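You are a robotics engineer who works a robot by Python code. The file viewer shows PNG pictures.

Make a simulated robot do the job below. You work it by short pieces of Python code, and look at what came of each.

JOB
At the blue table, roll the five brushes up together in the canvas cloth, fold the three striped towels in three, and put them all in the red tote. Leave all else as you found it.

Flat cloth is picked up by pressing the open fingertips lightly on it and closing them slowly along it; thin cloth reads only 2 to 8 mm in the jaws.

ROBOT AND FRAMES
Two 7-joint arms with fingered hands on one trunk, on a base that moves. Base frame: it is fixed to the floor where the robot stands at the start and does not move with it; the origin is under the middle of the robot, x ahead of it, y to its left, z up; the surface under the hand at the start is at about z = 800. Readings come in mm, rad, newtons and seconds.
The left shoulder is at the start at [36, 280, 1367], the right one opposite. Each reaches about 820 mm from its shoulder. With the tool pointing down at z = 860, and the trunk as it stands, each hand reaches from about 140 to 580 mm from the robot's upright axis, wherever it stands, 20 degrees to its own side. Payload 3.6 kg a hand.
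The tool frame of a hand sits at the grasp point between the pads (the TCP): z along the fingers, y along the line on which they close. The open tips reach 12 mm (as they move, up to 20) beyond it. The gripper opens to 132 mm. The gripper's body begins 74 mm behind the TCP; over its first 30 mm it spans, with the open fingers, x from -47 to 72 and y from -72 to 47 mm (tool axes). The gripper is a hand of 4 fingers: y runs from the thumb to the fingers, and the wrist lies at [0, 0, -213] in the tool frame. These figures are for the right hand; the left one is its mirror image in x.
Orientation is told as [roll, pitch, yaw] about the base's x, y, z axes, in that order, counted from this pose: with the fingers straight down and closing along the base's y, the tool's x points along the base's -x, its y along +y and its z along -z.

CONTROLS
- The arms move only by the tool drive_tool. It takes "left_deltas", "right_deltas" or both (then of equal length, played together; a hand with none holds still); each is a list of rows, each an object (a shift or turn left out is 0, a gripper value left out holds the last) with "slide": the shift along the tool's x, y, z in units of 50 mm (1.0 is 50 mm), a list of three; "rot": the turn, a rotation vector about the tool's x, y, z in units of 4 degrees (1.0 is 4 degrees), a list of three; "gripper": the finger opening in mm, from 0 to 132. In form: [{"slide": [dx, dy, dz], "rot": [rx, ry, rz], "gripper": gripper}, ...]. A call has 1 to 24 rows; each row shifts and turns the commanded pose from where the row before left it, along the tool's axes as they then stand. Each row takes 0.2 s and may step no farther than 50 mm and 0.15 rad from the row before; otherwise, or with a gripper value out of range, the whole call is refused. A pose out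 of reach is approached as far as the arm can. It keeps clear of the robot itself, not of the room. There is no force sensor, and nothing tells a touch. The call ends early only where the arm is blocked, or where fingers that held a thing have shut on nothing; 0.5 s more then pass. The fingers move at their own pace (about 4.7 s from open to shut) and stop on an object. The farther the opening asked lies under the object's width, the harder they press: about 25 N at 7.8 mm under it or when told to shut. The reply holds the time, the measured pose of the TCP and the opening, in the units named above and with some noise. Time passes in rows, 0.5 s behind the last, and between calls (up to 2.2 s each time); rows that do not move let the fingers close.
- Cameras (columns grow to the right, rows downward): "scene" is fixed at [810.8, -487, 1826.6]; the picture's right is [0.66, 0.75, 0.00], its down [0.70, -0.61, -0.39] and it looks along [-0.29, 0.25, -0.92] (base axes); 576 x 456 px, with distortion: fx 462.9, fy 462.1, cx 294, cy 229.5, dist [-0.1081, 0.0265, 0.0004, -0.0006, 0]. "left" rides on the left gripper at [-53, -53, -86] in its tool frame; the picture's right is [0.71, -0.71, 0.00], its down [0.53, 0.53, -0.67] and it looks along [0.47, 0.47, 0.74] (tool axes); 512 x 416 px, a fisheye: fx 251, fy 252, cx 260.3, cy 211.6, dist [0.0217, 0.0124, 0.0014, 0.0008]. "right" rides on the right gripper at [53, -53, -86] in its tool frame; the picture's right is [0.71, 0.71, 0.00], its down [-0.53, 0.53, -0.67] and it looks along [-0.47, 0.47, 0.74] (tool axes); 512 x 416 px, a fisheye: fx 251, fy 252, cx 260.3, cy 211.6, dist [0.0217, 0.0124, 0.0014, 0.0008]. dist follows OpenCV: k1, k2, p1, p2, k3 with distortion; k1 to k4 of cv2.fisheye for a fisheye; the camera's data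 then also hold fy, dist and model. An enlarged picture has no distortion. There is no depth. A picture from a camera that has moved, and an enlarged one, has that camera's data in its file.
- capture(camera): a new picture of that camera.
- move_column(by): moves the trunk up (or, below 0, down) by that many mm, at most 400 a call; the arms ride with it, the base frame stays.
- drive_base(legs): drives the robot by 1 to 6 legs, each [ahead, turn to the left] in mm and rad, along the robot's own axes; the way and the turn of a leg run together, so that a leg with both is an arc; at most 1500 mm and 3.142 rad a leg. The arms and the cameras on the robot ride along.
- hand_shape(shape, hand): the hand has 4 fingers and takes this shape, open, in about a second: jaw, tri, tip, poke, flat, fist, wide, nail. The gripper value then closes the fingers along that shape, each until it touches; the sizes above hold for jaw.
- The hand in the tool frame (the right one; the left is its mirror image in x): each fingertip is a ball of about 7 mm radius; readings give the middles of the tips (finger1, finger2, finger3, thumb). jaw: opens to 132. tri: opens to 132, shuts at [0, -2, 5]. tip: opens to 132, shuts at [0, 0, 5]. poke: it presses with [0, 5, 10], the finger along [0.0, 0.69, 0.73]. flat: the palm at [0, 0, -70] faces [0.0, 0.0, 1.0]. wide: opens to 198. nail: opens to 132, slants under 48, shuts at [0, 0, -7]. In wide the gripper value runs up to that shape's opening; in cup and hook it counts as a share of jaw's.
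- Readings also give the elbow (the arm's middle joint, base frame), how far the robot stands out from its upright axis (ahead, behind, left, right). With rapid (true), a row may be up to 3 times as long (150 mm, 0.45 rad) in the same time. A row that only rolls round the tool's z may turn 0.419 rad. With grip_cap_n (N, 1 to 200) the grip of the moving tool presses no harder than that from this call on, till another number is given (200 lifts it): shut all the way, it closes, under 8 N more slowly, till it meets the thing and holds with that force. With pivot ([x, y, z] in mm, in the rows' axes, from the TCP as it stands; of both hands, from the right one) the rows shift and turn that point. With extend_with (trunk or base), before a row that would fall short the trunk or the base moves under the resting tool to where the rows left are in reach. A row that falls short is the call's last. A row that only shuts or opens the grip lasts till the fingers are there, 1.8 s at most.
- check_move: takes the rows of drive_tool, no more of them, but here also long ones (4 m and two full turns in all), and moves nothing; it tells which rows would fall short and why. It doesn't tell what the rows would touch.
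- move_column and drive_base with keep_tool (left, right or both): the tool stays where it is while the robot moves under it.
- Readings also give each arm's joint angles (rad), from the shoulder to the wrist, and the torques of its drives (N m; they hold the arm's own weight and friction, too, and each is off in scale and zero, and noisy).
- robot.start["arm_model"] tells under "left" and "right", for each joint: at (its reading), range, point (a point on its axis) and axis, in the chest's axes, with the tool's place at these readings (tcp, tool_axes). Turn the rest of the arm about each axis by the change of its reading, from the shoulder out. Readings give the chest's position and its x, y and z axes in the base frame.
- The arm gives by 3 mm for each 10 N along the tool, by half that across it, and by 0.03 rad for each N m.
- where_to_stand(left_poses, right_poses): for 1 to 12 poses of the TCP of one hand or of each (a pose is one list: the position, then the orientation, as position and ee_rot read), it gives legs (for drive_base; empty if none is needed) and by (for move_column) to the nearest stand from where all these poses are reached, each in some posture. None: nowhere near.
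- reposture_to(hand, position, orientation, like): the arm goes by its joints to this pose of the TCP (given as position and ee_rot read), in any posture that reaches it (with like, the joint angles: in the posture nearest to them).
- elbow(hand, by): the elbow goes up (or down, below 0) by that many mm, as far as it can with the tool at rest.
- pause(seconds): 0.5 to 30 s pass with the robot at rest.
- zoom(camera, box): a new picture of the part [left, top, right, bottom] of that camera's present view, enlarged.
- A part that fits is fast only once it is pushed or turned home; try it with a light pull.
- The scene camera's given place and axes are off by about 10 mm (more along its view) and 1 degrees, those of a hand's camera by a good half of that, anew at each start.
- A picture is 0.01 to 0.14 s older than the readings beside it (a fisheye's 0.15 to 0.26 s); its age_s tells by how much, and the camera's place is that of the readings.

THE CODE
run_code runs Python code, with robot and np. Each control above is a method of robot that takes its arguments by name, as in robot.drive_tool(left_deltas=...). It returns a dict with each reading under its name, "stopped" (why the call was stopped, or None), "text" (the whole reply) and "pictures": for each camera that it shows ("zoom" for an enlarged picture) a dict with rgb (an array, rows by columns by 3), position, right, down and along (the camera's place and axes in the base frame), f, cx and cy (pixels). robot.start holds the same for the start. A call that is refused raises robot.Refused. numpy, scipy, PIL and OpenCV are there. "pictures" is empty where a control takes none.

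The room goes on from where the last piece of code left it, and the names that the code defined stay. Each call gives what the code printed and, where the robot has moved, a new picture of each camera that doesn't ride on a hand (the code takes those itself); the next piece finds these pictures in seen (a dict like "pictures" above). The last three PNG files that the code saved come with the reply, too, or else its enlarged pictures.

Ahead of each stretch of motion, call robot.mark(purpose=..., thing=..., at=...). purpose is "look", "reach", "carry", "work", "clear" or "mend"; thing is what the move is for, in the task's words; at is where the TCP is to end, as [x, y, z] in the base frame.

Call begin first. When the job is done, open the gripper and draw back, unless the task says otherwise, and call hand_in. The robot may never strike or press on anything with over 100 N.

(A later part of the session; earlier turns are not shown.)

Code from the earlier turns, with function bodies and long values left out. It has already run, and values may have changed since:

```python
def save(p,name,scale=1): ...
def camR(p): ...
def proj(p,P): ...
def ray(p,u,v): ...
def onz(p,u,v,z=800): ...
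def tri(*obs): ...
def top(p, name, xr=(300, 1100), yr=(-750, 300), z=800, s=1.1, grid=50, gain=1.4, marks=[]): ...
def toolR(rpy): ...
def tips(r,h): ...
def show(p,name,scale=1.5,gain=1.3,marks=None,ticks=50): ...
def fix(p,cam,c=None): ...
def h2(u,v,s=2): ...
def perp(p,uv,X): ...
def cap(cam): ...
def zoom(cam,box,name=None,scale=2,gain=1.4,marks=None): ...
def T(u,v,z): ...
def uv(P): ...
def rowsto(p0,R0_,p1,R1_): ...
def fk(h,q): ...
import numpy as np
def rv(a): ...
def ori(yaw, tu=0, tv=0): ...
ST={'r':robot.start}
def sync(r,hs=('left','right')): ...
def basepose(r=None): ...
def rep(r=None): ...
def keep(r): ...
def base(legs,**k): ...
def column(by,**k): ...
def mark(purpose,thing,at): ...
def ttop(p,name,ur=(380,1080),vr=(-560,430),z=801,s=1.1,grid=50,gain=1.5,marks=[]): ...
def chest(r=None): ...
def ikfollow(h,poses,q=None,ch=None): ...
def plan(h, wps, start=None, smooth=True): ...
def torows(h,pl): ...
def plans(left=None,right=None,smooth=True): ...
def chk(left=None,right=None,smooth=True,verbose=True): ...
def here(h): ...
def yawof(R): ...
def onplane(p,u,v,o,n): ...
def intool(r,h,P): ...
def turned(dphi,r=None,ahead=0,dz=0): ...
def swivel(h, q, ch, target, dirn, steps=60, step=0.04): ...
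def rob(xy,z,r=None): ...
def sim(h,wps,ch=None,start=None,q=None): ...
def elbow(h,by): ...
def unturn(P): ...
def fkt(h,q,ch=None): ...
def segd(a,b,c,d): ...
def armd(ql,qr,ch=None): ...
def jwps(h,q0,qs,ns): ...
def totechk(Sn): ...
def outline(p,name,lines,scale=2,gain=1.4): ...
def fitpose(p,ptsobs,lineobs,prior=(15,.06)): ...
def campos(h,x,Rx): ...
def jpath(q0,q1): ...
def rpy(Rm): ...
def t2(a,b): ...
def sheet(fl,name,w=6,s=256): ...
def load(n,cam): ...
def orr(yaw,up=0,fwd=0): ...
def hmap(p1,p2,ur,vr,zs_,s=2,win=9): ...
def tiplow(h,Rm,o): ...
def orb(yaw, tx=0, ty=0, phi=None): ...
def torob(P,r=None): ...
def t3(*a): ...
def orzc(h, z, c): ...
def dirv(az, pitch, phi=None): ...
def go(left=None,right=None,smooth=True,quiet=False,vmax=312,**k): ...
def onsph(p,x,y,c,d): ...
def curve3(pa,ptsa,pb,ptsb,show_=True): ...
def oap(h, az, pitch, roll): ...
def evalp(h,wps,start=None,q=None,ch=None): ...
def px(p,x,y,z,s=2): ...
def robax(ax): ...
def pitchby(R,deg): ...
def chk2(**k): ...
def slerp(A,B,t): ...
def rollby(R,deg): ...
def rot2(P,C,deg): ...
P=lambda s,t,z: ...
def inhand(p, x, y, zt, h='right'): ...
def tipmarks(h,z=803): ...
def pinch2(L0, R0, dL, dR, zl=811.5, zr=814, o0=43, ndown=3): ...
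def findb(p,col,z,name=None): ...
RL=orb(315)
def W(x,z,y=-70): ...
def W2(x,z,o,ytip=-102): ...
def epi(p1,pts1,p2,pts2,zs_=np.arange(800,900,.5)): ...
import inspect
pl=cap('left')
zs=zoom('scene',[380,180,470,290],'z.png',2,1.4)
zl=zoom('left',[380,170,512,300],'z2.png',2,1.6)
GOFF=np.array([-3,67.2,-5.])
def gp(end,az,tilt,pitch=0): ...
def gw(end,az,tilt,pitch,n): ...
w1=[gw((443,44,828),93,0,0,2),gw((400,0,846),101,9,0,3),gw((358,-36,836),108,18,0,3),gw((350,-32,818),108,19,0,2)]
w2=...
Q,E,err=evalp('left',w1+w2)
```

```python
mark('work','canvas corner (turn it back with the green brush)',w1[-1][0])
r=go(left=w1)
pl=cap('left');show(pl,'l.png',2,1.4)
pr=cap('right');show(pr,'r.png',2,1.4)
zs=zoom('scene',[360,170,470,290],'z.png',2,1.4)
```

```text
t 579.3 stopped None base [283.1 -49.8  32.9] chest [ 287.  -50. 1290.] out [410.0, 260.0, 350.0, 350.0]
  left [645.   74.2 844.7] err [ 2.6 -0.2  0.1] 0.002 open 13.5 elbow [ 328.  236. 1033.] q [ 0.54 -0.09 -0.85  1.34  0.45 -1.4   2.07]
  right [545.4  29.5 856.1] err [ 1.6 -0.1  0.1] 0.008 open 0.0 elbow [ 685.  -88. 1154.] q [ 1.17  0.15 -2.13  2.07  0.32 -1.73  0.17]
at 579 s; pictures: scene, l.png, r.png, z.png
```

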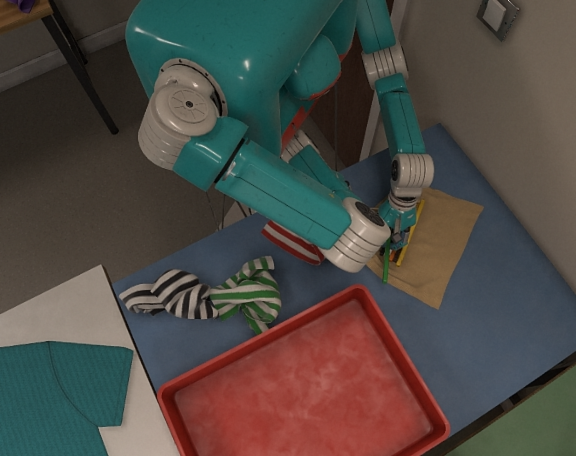

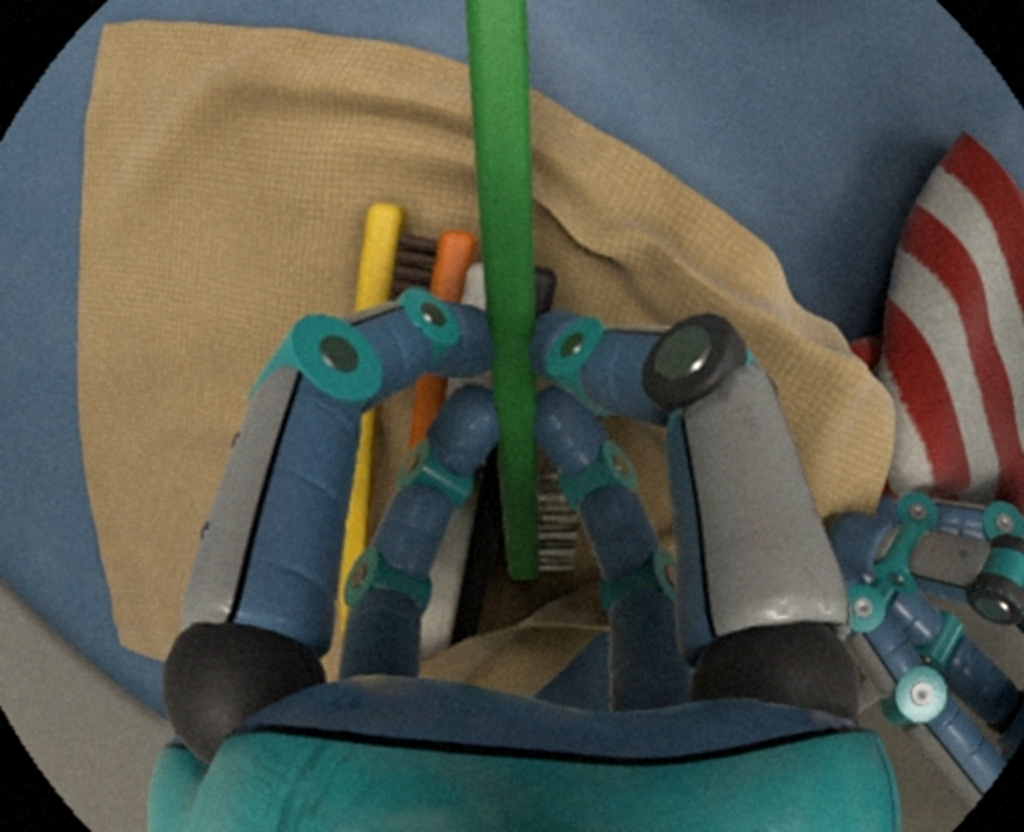

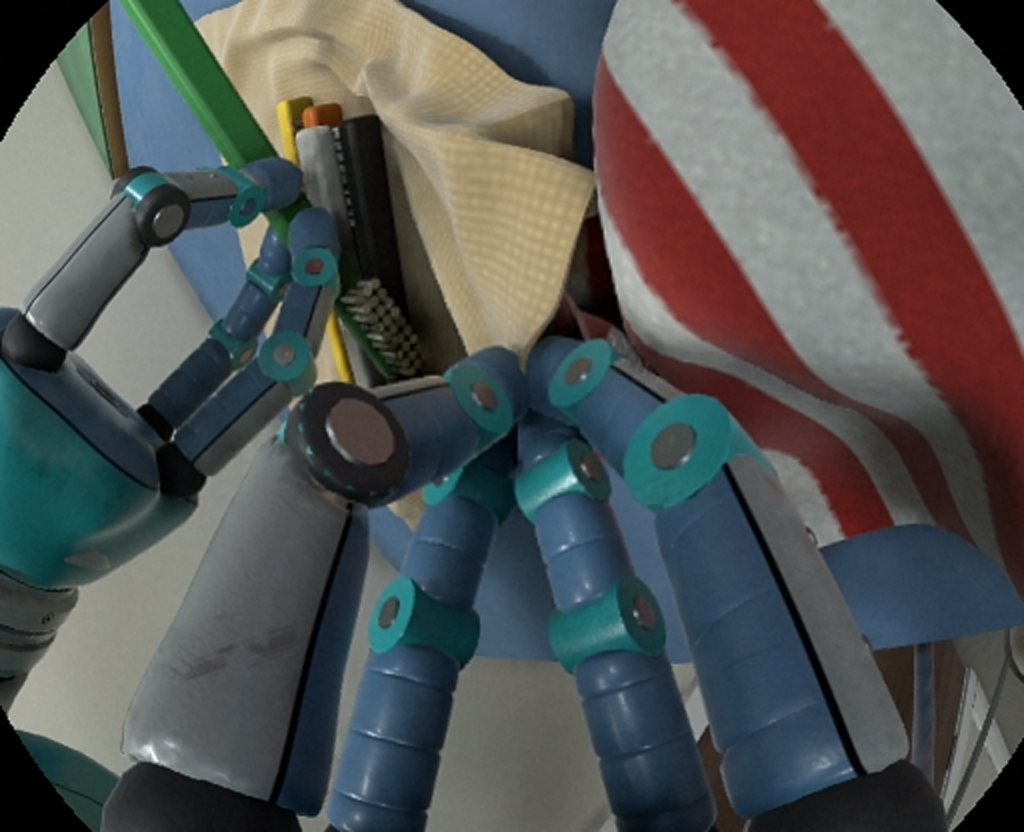

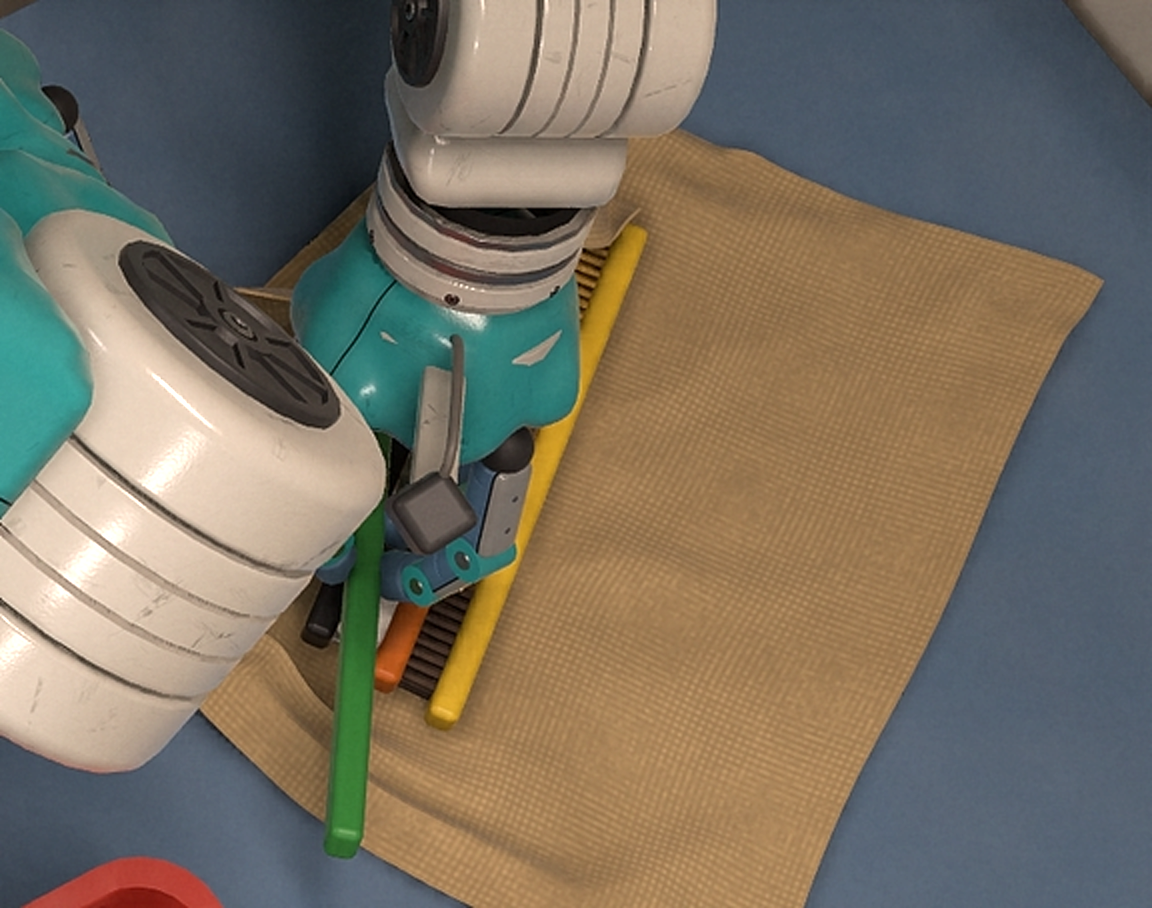

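```python
print(chk2(left=w2))
mark('work','canvas corner (turn it back with the green brush)',w2[2][0])
r=go(left=w2[:3])
pl=cap('left');show(pl,'l.png',2,1.4)
pr=cap('right');show(pr,'r.png',2,1.4)
zs=zoom('scene',[350,150,480,290],'z.png',2,1.4)
```

```text
['every row is in reach']
t 581.7 stopped None base [283.1 -49.8  32.9] chest [ 287.  -49. 1290.] out [390.0, 260.0, 340.0, 350.0]
  left [566.  157.9 862.6] err [ 1.5 -0.6 -0.3] 0.009 open 13.5 elbow [ 312.  260. 1028.] q [ 0.53  0.01 -0.97  1.57  0.21 -1.9   2.41]
  right [545.3  29.7 856.1] err [1.6 0.1 0.1] 0.009 open 0.0 elbow [ 685.  -88. 1154.] q [ 1.17  0.15 -2.14  2.07  0.32 -1.73  0.17]
at 582 s; pictures: scene, l.png, r.png, z.png
```

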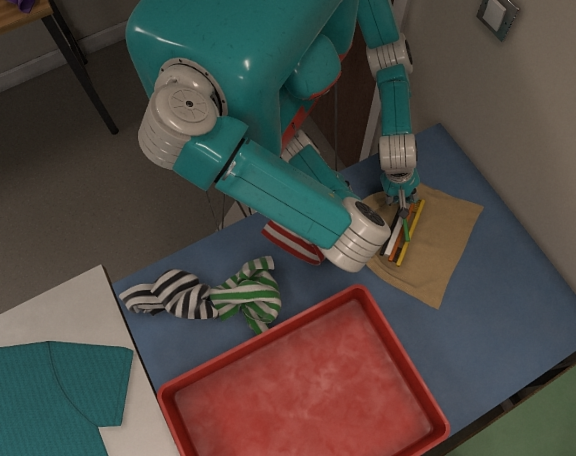

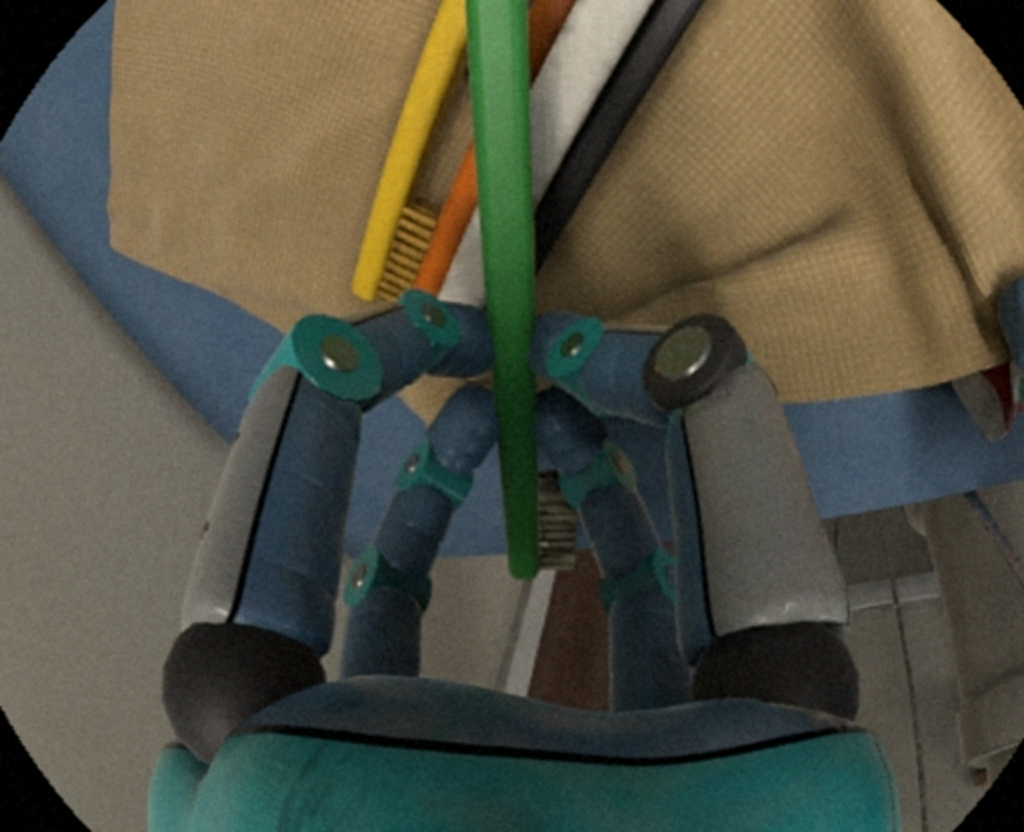

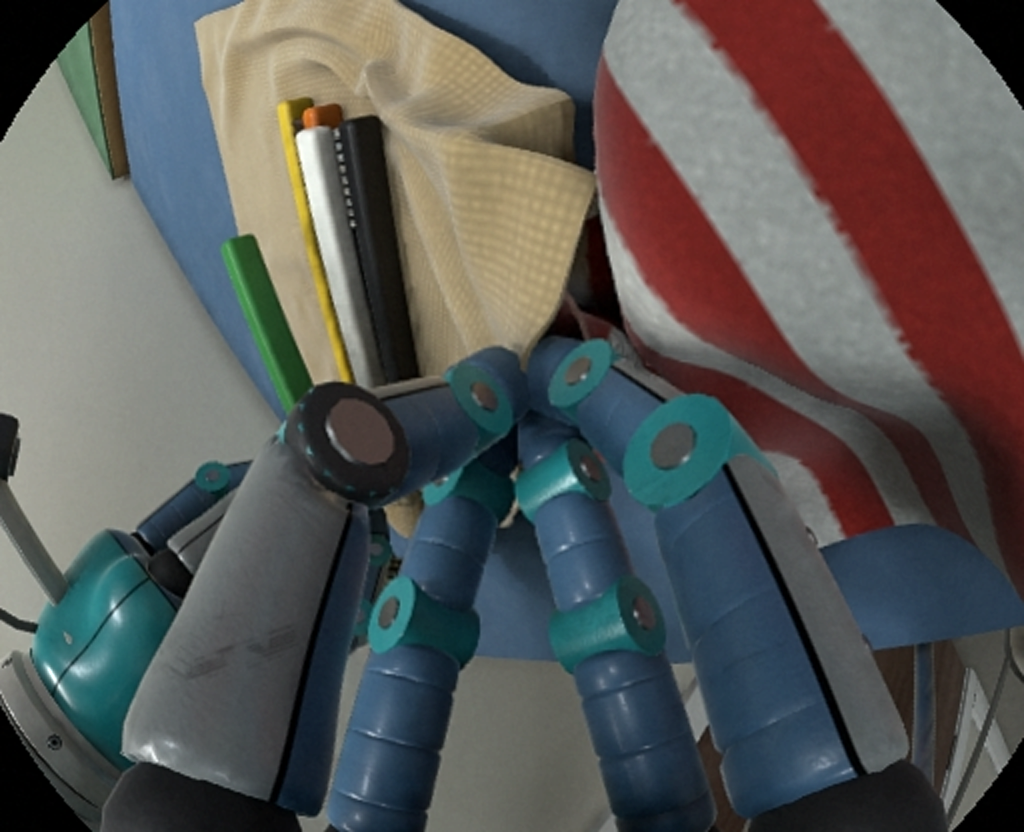

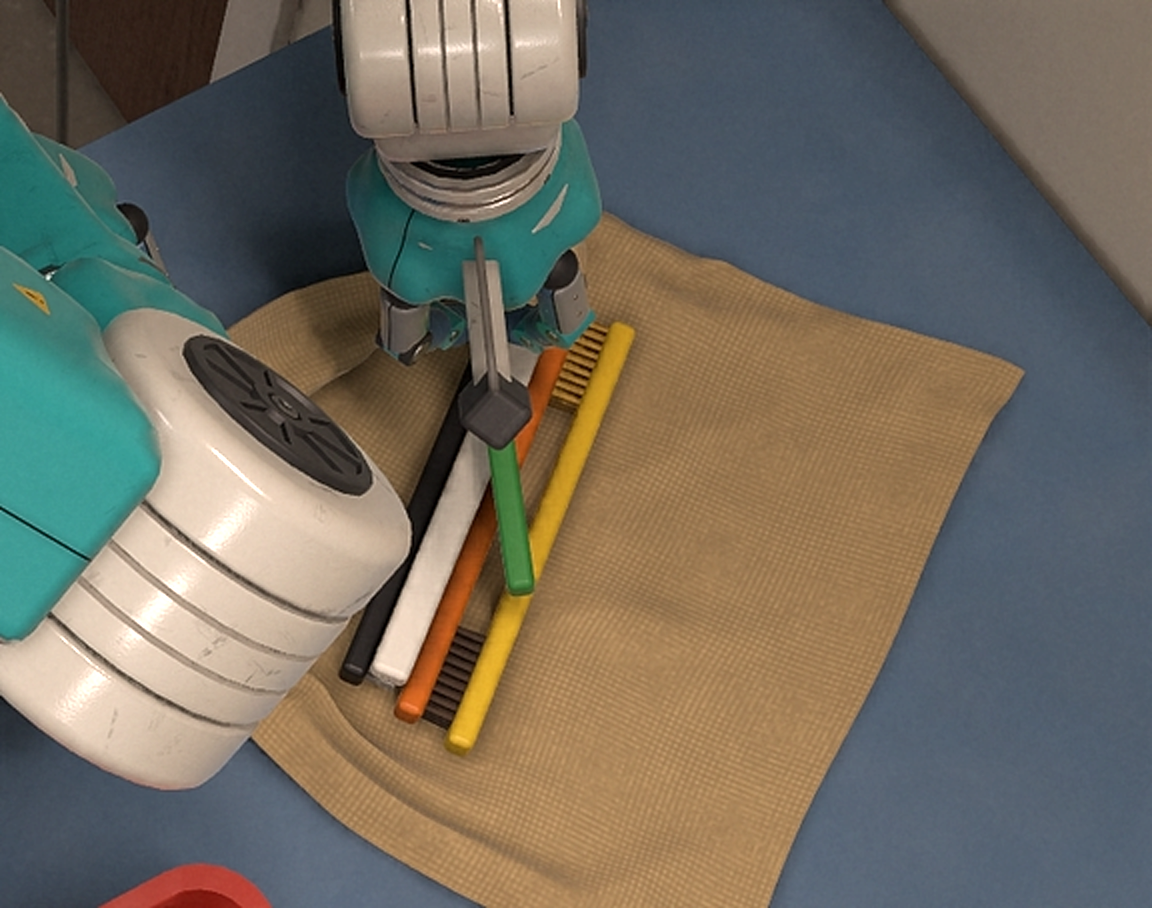

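```python
w=[gw((350,72,856),105,-2,-6,3),gw((369.5,67,842),94,0,0,3)]
print(chk2(left=w));Q,E,err=evalp('left',w);print(Q[:,5].min(),err)
mark('carry','green brush onto the others',w[-1][0])
r=go(left=w)
pl=cap('left');show(pl,'l.png',2,1.4)
pr=cap('right');zr=zoom('right',[100,20,260,220],'r.png',2,1.6)
zs=zoom('scene',[350,150,480,290],'z.png',2,1.4)
```

```text
[367.   7. 859.]
[374.  -0. 847.]
['every row is in reach']
-1.8542120335818337 0.010221519901157636
t 583.4 stopped None base [283.1 -49.8  32.9] chest [ 287.  -50. 1290.] out [420.0, 260.0, 340.0, 350.0]
  left [599.  152.9 846.7] err [ 2.  -0.4 -0.3] 0.007 open 13.1 elbow [ 337.  278. 1048.] q [ 0.64  0.03 -0.9   1.38  0.52 -1.7   1.87]
  right [545.4  29.5 856.1] err [ 1.6 -0.1  0.1] 0.008 open 0.0 elbow [ 685.  -88. 1154.] q [ 1.17  0.15 -2.14  2.07  0.32 -1.73  0.17]
at 583 s; pictures: scene, l.png, r.png, z.png
```

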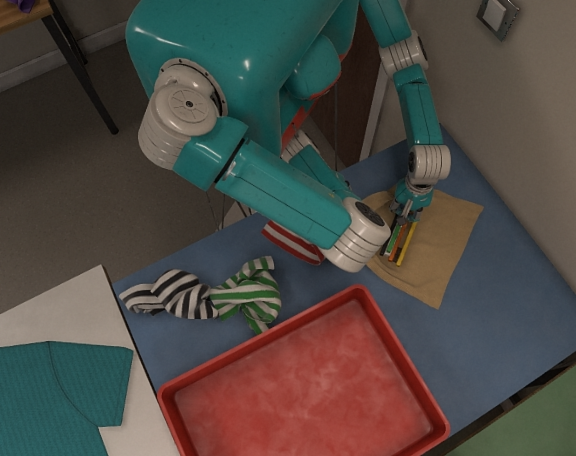

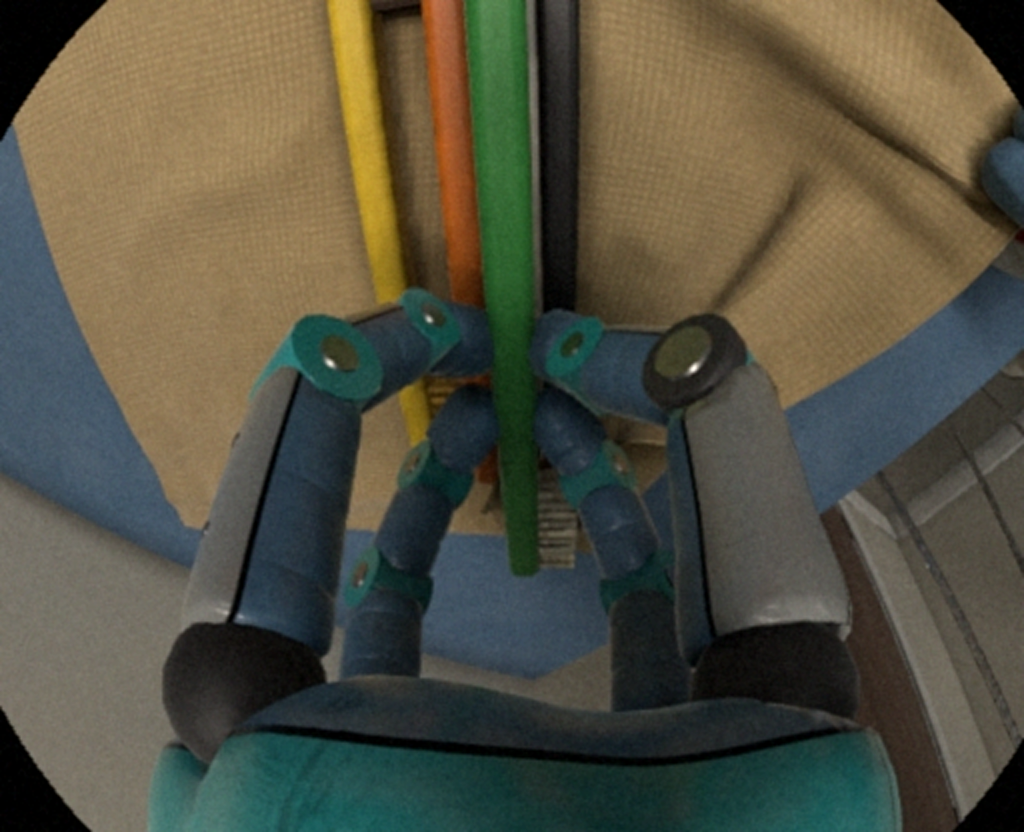

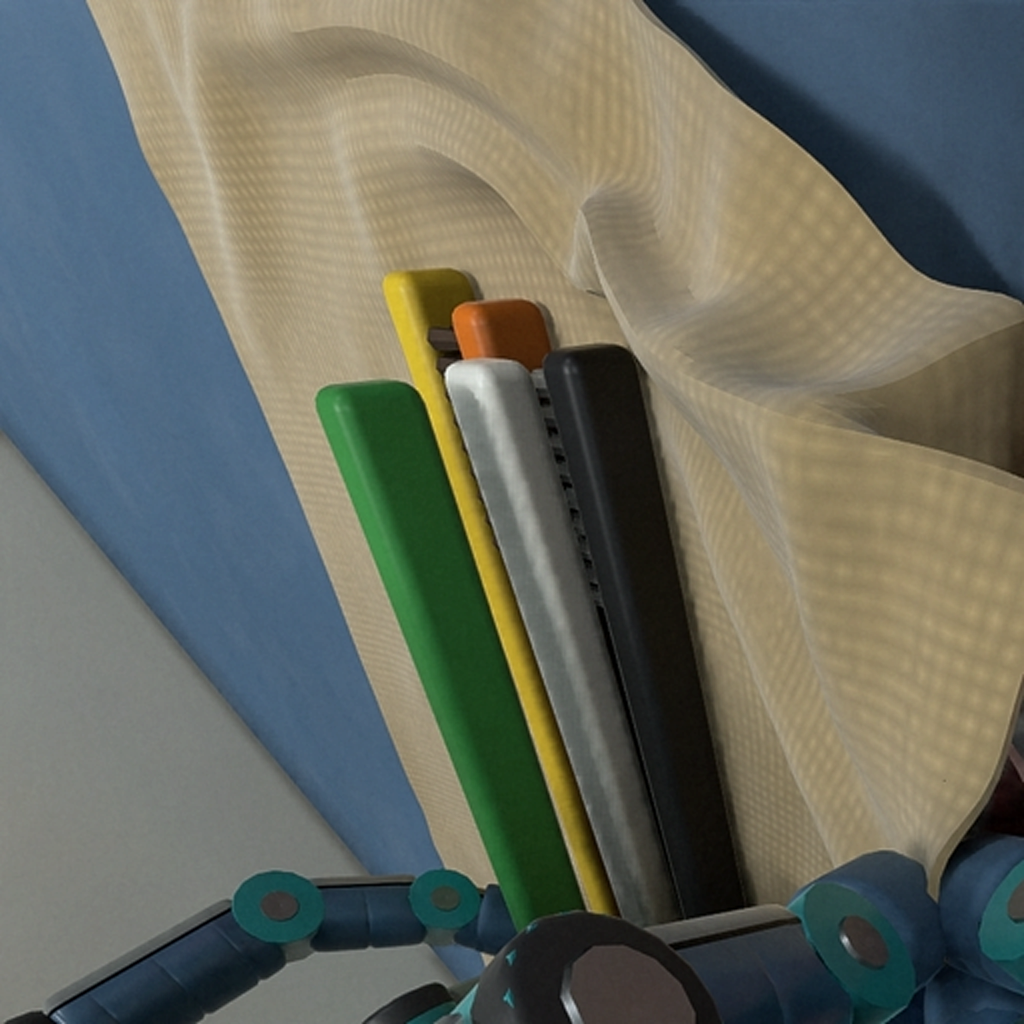

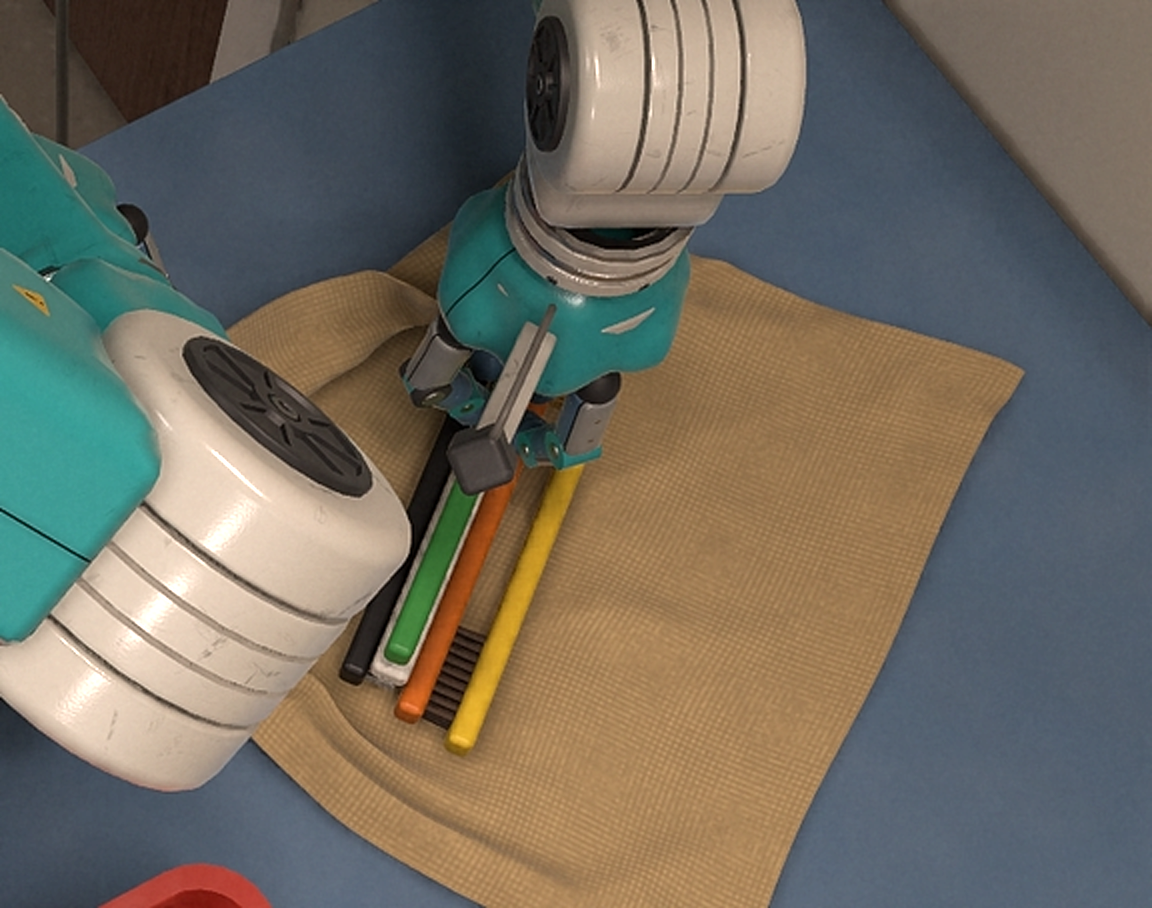

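```python
g=t3((zs,398,651),(zr,332,388));wv=t3((zs,390,666),(zr,463,366));yv=t3((zs,460,737),(zr,397,276));bv=t3((zs,353,667),(zr,560,353))
for n_,p_ in (('green',g),('white',wv),('yellow',yv),('black',bv)): print(n_,p_ if isinstance(p_,tuple) else torob(p_).round(1))
for y,xg0,xg1,xw in ((20,468,527,538),(150,476,531,540),(280,483,533,541)):
    print([torob(px(pl,x,y,z)).round(1) for x,z in ((xg0,849),(xg1,849),(xw,826))])
```

```text
uv [669.  61. 846.] rob [ 384. -117.  846.] [0.4, 0.4]
uv [668.  61. 827.] rob [ 384. -116.  827.] [0.8, 0.8]
uv [702.  72. 816.] rob [ 418. -125.  816.] [0.7, 0.7]
uv [660.  53. 816.] rob [ 372. -119.  816.] [0.4, 0.4]
green [ 383.7 -116.9  846.4]
white [ 383.7 -116.4  826.5]
yellow [ 417.6 -125.2  816.1]
black [ 371.9 -118.6  816.4]
[array([383.4, -74.1, 849. ]), array([374.7, -74.1, 849. ]), array([372.4, -75.7, 826. ])]
[array([382.3, -53.3, 849. ]), array([373.5, -53.4, 849. ]), array([371.1, -49.2, 826. ])]
[array([381.5, -29.7, 849. ]), array([372.4, -29.9, 849. ]), array([369.8, -19.2, 826. ])]
at 583 s; pictures: none, as the robot has not moved
```

```python
a,b,P=gp((369.5,67,834),94,0,0)
mark('carry','green brush onto the others',a)
r=go(left=[(a,b,3),(None,None,1,30)],smooth=False)
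pl=cap('left');show(pl,'l0.png',2,1.4)
mark('reach','canvas near-left corner',rob((300,70),850))
w=[(rob((P[0],P[1]),862),pitchby(b,-3),2,30),(rob((345,45),872),pitchby(RL,-18),3,32),(rob((300,70),858),pitchby(RL,-28),3,36)]
r=go(left=w)
pl=cap('left');show(pl,'l.png',2,1.4)
zr=zoom('right',[100,20,260,220],'r.png',2,1.6)
zs=zoom('scene',[350,150,480,290],'z.png',2,1.4)
```

```text
t 585.2 stopped None base [283.1 -49.8  32.9] chest [ 287.  -49. 1290.] out [420.0, 260.0, 340.0, 350.0]
  left [599.2 152.9 839.1] err [ 2.2 -0.3  0.1] 0.008 open 29.2 elbow [ 336.  275. 1047.] q [ 0.63  0.02 -0.9   1.36  0.52 -1.68  1.87]
  right [545.4  29.6 856.1] err [ 1.6 -0.   0.1] 0.008 open 0.0 elbow [ 685.  -88. 1154.] q [ 1.17  0.15 -2.14  2.07  0.32 -1.73  0.17]
Traceback (most recent call last):
  File "code222", line 7, in <module>
    r=go(left=w)
  File "code122", line 6, in go
    assert m<=max(vmax,v0+1),'left elbow would reach v=%d'%m
           ^^^^^^^^^^^^^^^^^
AssertionError: left elbow would reach v=327
at 585 s; pictures: scene, l0.png
```

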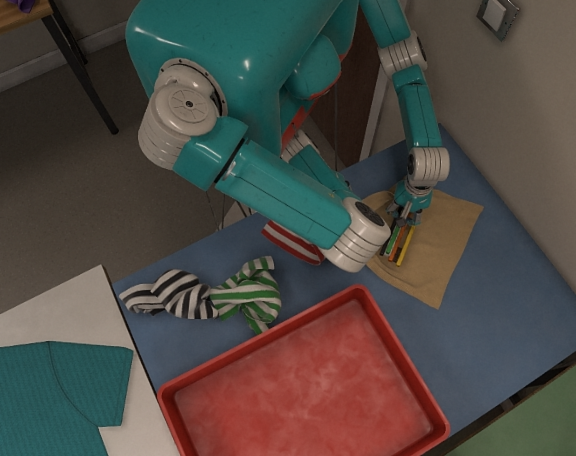

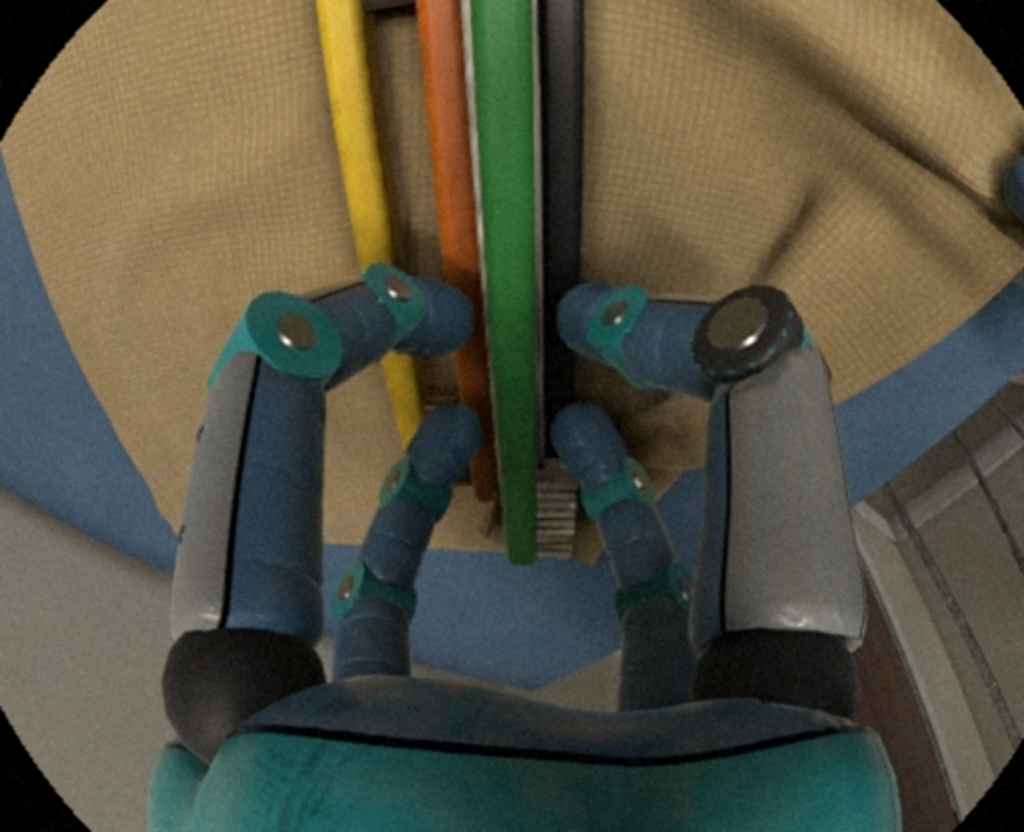

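```python
for nm,w in (('a',[(rob((P[0],P[1]),862),pitchby(b,-3),2,30),(rob((345,45),872),pitchby(RL,-18),3,32),(rob((300,70),858),pitchby(RL,-28),3,36)]),
 ('b',[(rob((P[0],P[1]),860),pitchby(b,-5),2,30),(rob((335,15),866),pitchby(RL,-22),3,32),(rob((292,60),852),pitchby(RL,-32),3,36)]),
 ('c',[(rob((P[0],P[1]),860),pitchby(b,-5),2,30),(rob((335,15),866),rollby(pitchby(RL,-20),6),3,32),(rob((292,60),852),rollby(pitchby(RL,-30),10),3,36)])):
    Q,E,err=evalp('left',w);print(nm,E[:,:2].round(),Q[:,5].round(2),err)
```

```text
a [[334. 279.]
 [333. 282.]
 [318. 292.]
 [294. 307.]
 [270. 318.]
 [253. 323.]
 [235. 326.]
 [217. 328.]] [-1.71 -1.73 -1.73 -1.74 -1.73 -1.73 -1.71 -1.69] 0.032794518109119666
b [[332. 280.]
 [329. 282.]
 [317. 287.]
 [299. 292.]
 [280. 298.]
 [263. 304.]
 [243. 312.]
 [219. 322.]] [-1.71 -1.72 -1.71 -1.71 -1.71 -1.71 -1.7  -1.68] 0.012154004209265653
c [[332. 280.]
 [329. 282.]
 [323. 284.]
 [312. 286.]
 [301. 288.]
 [289. 293.]
 [273. 301.]
 [256. 310.]] [-1.71 -1.72 -1.74 -1.77 -1.81 -1.83 -1.84 -1.85] 0.024657792543801217
at 585 s; pictures: none, as the robot has not moved
```

```python
w=[(rob((P[0],P[1]),860),pitchby(b,-5),2,30),(rob((335,15),866),rollby(pitchby(RL,-20),6),3,32),(rob((296,52),856),rollby(pitchby(RL,-30),10),3,36)]
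print(chk2(left=w))
r=go(left=w)
pl=cap('left');show(pl,'l.png',2,1.4)
zr=zoom('right',[100,20,260,220],'r.png',2,1.6)
zs=zoom('scene',[350,150,480,290],'z.png',2,1.4)
```

```text
['every row is in reach']
t 587.3 stopped None base [283.1 -49.8  32.9] chest [ 287.  -50. 1290.] out [390.0, 260.0, 360.0, 350.0]
  left [505.5 154.1 856.4] err [ 2.2 -0.6  0.4] 0.021 open 34.4 elbow [ 269.  307. 1019.] q [ 0.49  0.21 -1.36  1.9  -0.02 -1.87  2.21]
  right [543.9  29.1 856. ] err [ 0.2 -0.5  0. ] 0.006 open 0.0 elbow [ 684.  -87. 1153.] q [ 1.17  0.14 -2.14  2.07  0.32 -1.74  0.17]
at 587 s; pictures: scene, l.png, r.png, z.png
```

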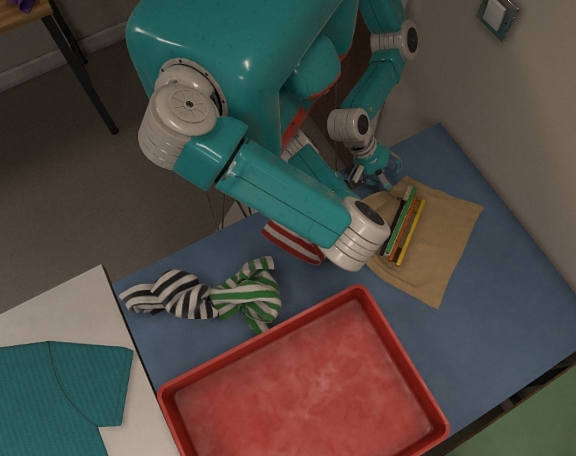

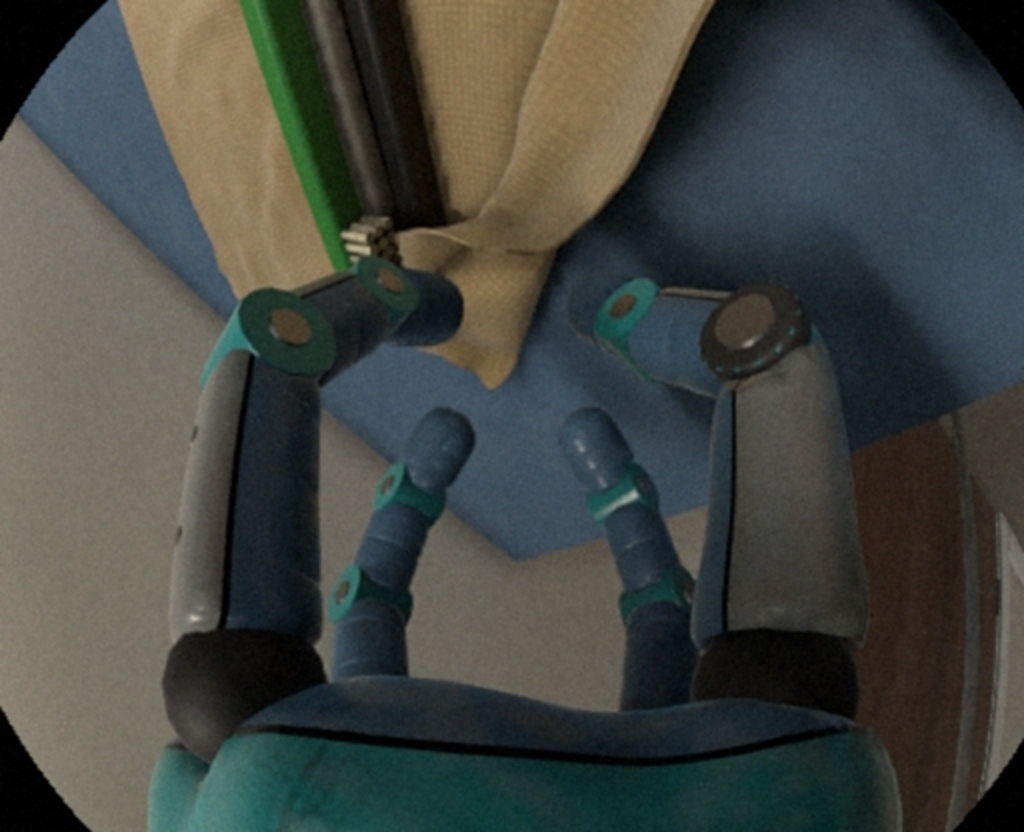

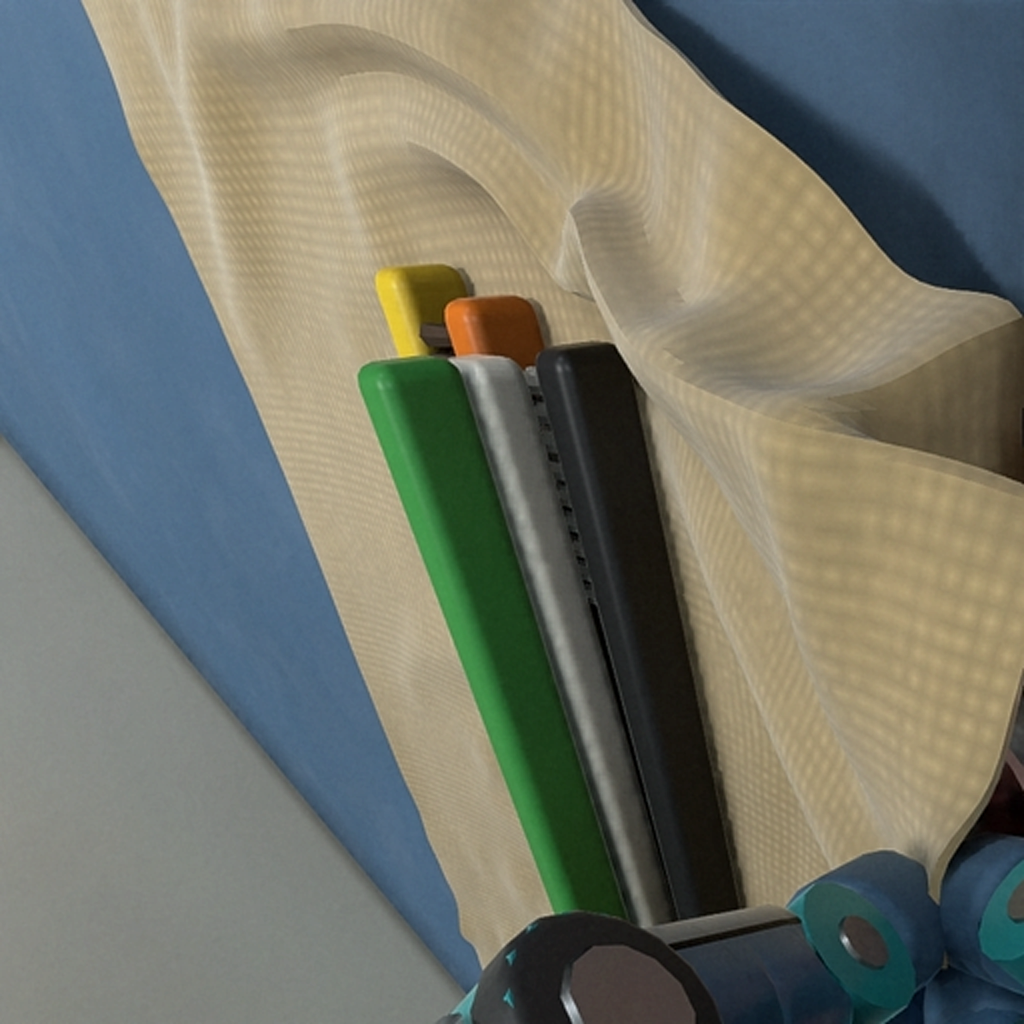

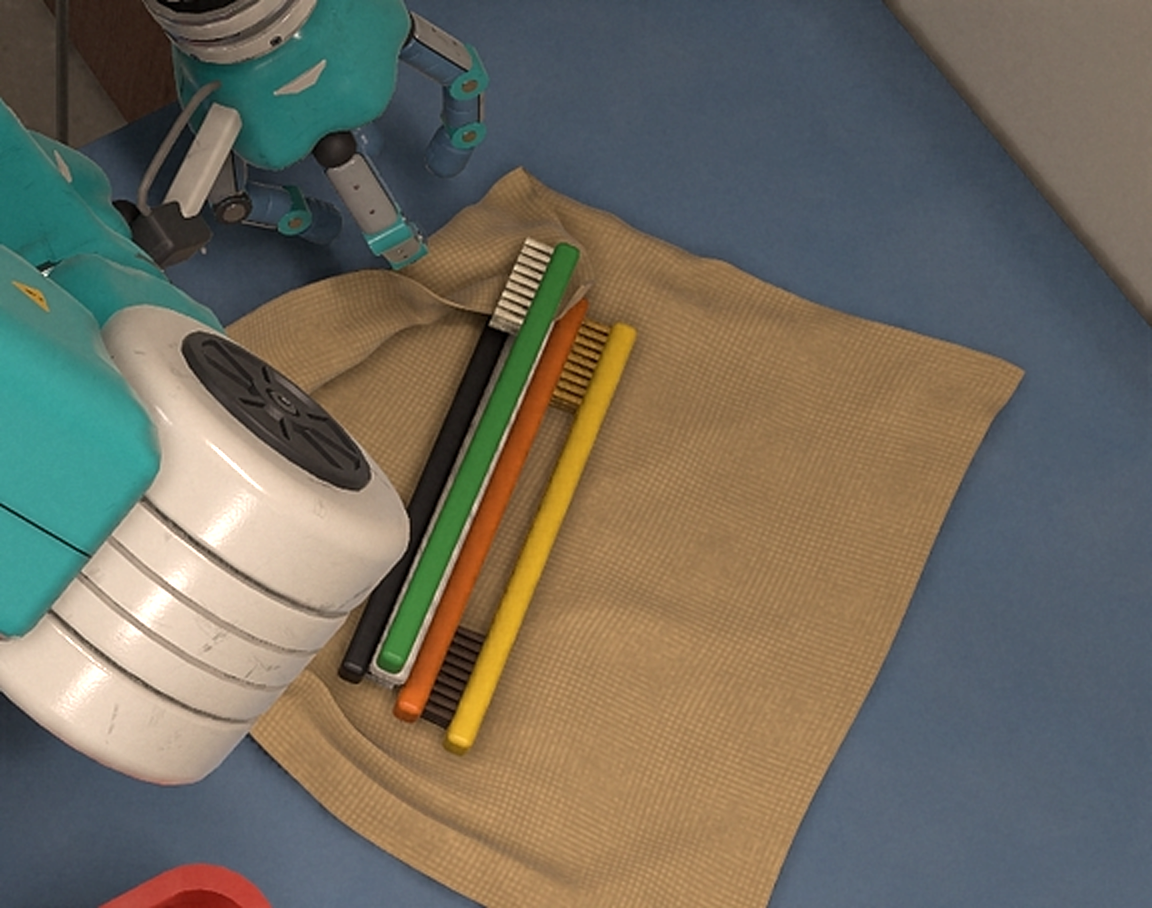

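```python
zs2=zoom('scene',[385,168,430,213],'z.png',2,1.5)
zl=zoom('left',[150,80,310,220],'l.png',2,1.9)
print(ST['r']['left_torques'] if 'left_torques' in ST['r'] else [k for k in ST['r']])
```

```text
['stopped', 'text', 'time', 'left_position', 'left_ee_rot', 'left_opening', 'left_shape', 'left_fingertips', 'left_joint angles', 'left_joint torques', 'left_elbow', 'right_position', 'right_ee_rot', 'right_opening', 'right_shape', 'right_fingertips', 'right_joint angles', 'right_joint torques', 'right_elbow', "left joints allow a turn about the tool's z of", 'trunk travel left (down, up)', 'robot x, y, heading', 'stands out', 'chest position', 'chest axes', 'pictures']
at 587 s; pictures: z.png, l.png
```

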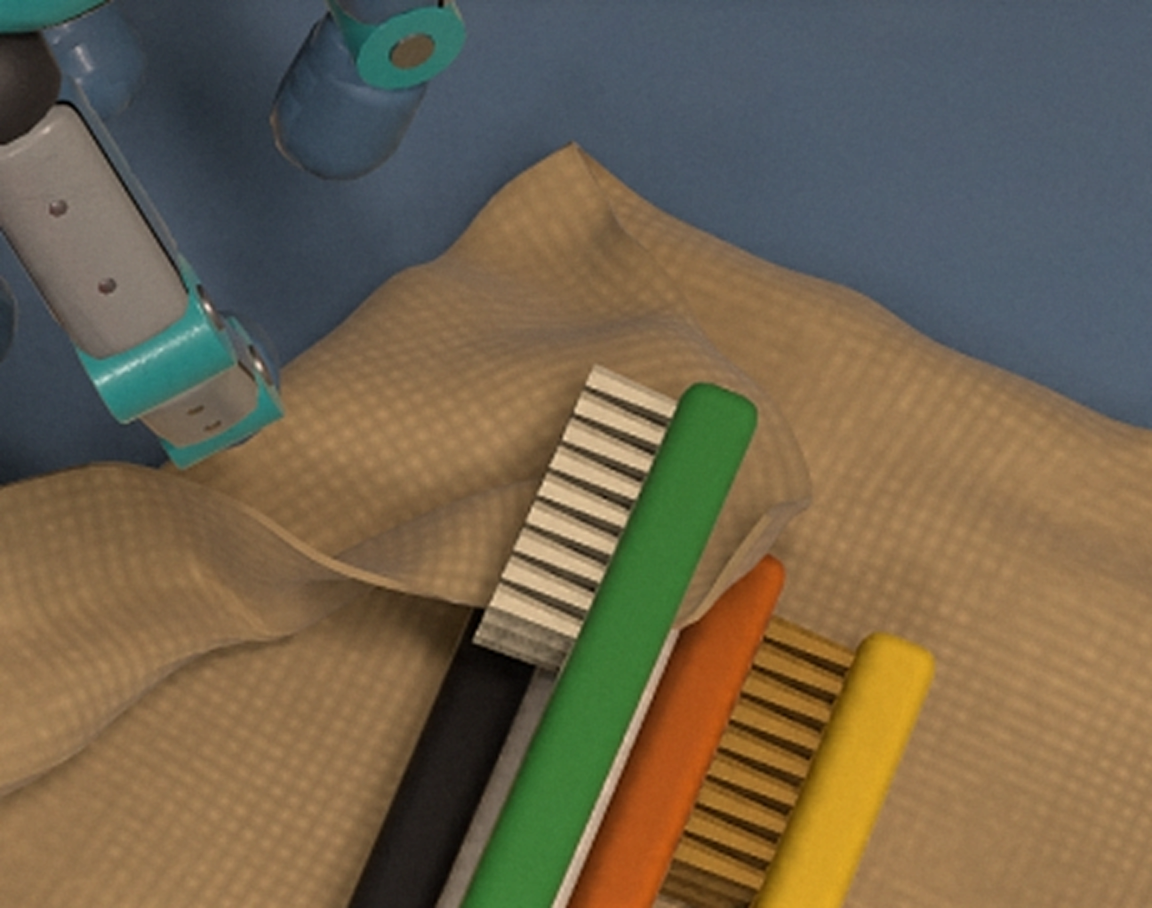

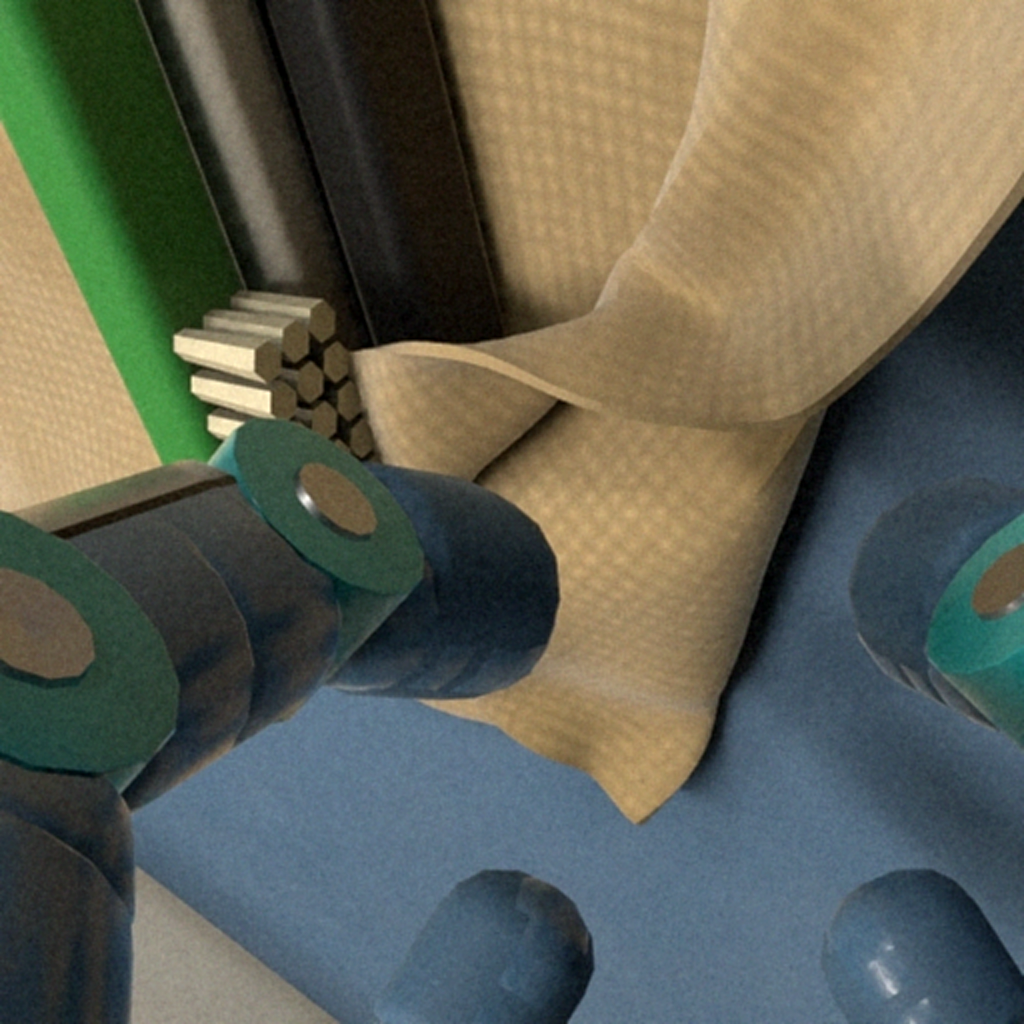

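```python
print('edge',[torob(px(zs2,x,y,827)).round(1) for x,y in [(485,607),(678,627),(775,510),(808,500)]])
print('green L end',torob(px(zs2,722,395,842)).round(1),'R end',torob(px(zs,392,657,841)).round(1),'mid',torob(px(zs2,560,790,841.5)).round(1))
E1=epi(zs2,[(120,465),(180,475),(250,510),(330,562),(400,585),(480,606)],zl,[(1023,185),(930,310),(830,398),(770,425),(680,425),(590,406),(510,368),(440,349),(360,355)])
print('right edge',[torob(px(zs,x,y,803)).round() for x,y in [(250,737),(310,800),(400,850),(520,905)]])
```

```text
edge [array([360.4,  34.9, 827. ]), array([382.3,  43.5, 827. ]), array([386.7,  64.2, 827. ]), array([389.7,  67.4, 827. ])]
green L end [374.6  66.9 842. ] R end [ 382.8 -118.1  841. ] mid [378.1   8.2 841.5]
[312.  44. 805.] 0.2
[320.  29. 835.] 1.1
[330.  32. 830.] 0.7
[341.  33. 825.] 22.1
[350.  39. 815.] 20.6
[360.  47. 805.] 13.1
right edge [array([ 350., -156.,  803.]), array([ 379., -168.,  803.]), array([ 416., -170.,  803.]), array([ 463., -168.,  803.])]
at 587 s; pictures: none, as the robot has not moved
```

```python
mark('mend','green brush (its head lies on the flap tip)',rob((376.3,-32),839))
w=[(rob((335,25),866),rollby(pitchby(RL,-20),5),3,30),(rob((P[0],P[1]),859),pitchby(b,-4),3,30),(a,b,3,30),(None,None,1,0)]
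r=go(left=w,grip_cap_n=9)
if r['left_opening']>10:
    w=[(rob((P[0],P[1]-2),843),b,1),(rob((P[0]+2.3,P[1]-30),843),b,3),(rob((P[0]+2.3,P[1]-32),839),b,2)]
    r=go(left=w,smooth=False)
pl=cap('left');show(pl,'l.png',2,1.4)
zr=zoom('right',[100,20,260,220],'r.png',2,1.6)
zs=zoom('scene',[350,150,480,290],'z.png',2,1.4)
```

```text
t 590.5 stopped None base [283.1 -49.8  32.9] chest [ 287.  -49. 1290.] out [420.0, 260.0, 340.0, 350.0]
  left [599.2 152.8 839. ] err [ 2.1 -0.5  0. ] 0.007 open 14.9 elbow [ 338.  279. 1048.] q [ 0.64  0.03 -0.92  1.36  0.53 -1.68  1.88]
  right [545.6  29.9 856.2] err [1.8 0.2 0.2] 0.006 open 0.0 elbow [ 685.  -88. 1154.] q [ 1.17  0.15 -2.13  2.07  0.32 -1.73  0.17]
t 592.1 stopped None base [283.1 -49.8  32.9] chest [ 287.  -50. 1290.] out [420.0, 260.0, 350.0, 350.0]
  left [618.5 127.  838.4] err [ 2.1 -0.7 -0.6] 0.007 open 14.9 elbow [ 358.  255. 1058.] q [ 0.69 -0.06 -0.92  1.23  0.52 -1.64  1.89]
  right [545.6  29.8 856.2] err [1.8 0.1 0.2] 0.006 open 0.0 elbow [ 685.  -88. 1154.] q [ 1.17  0.15 -2.13  2.07  0.32 -1.73  0.17]
at 592 s; pictures: scene, l.png, r.png, z.png
```

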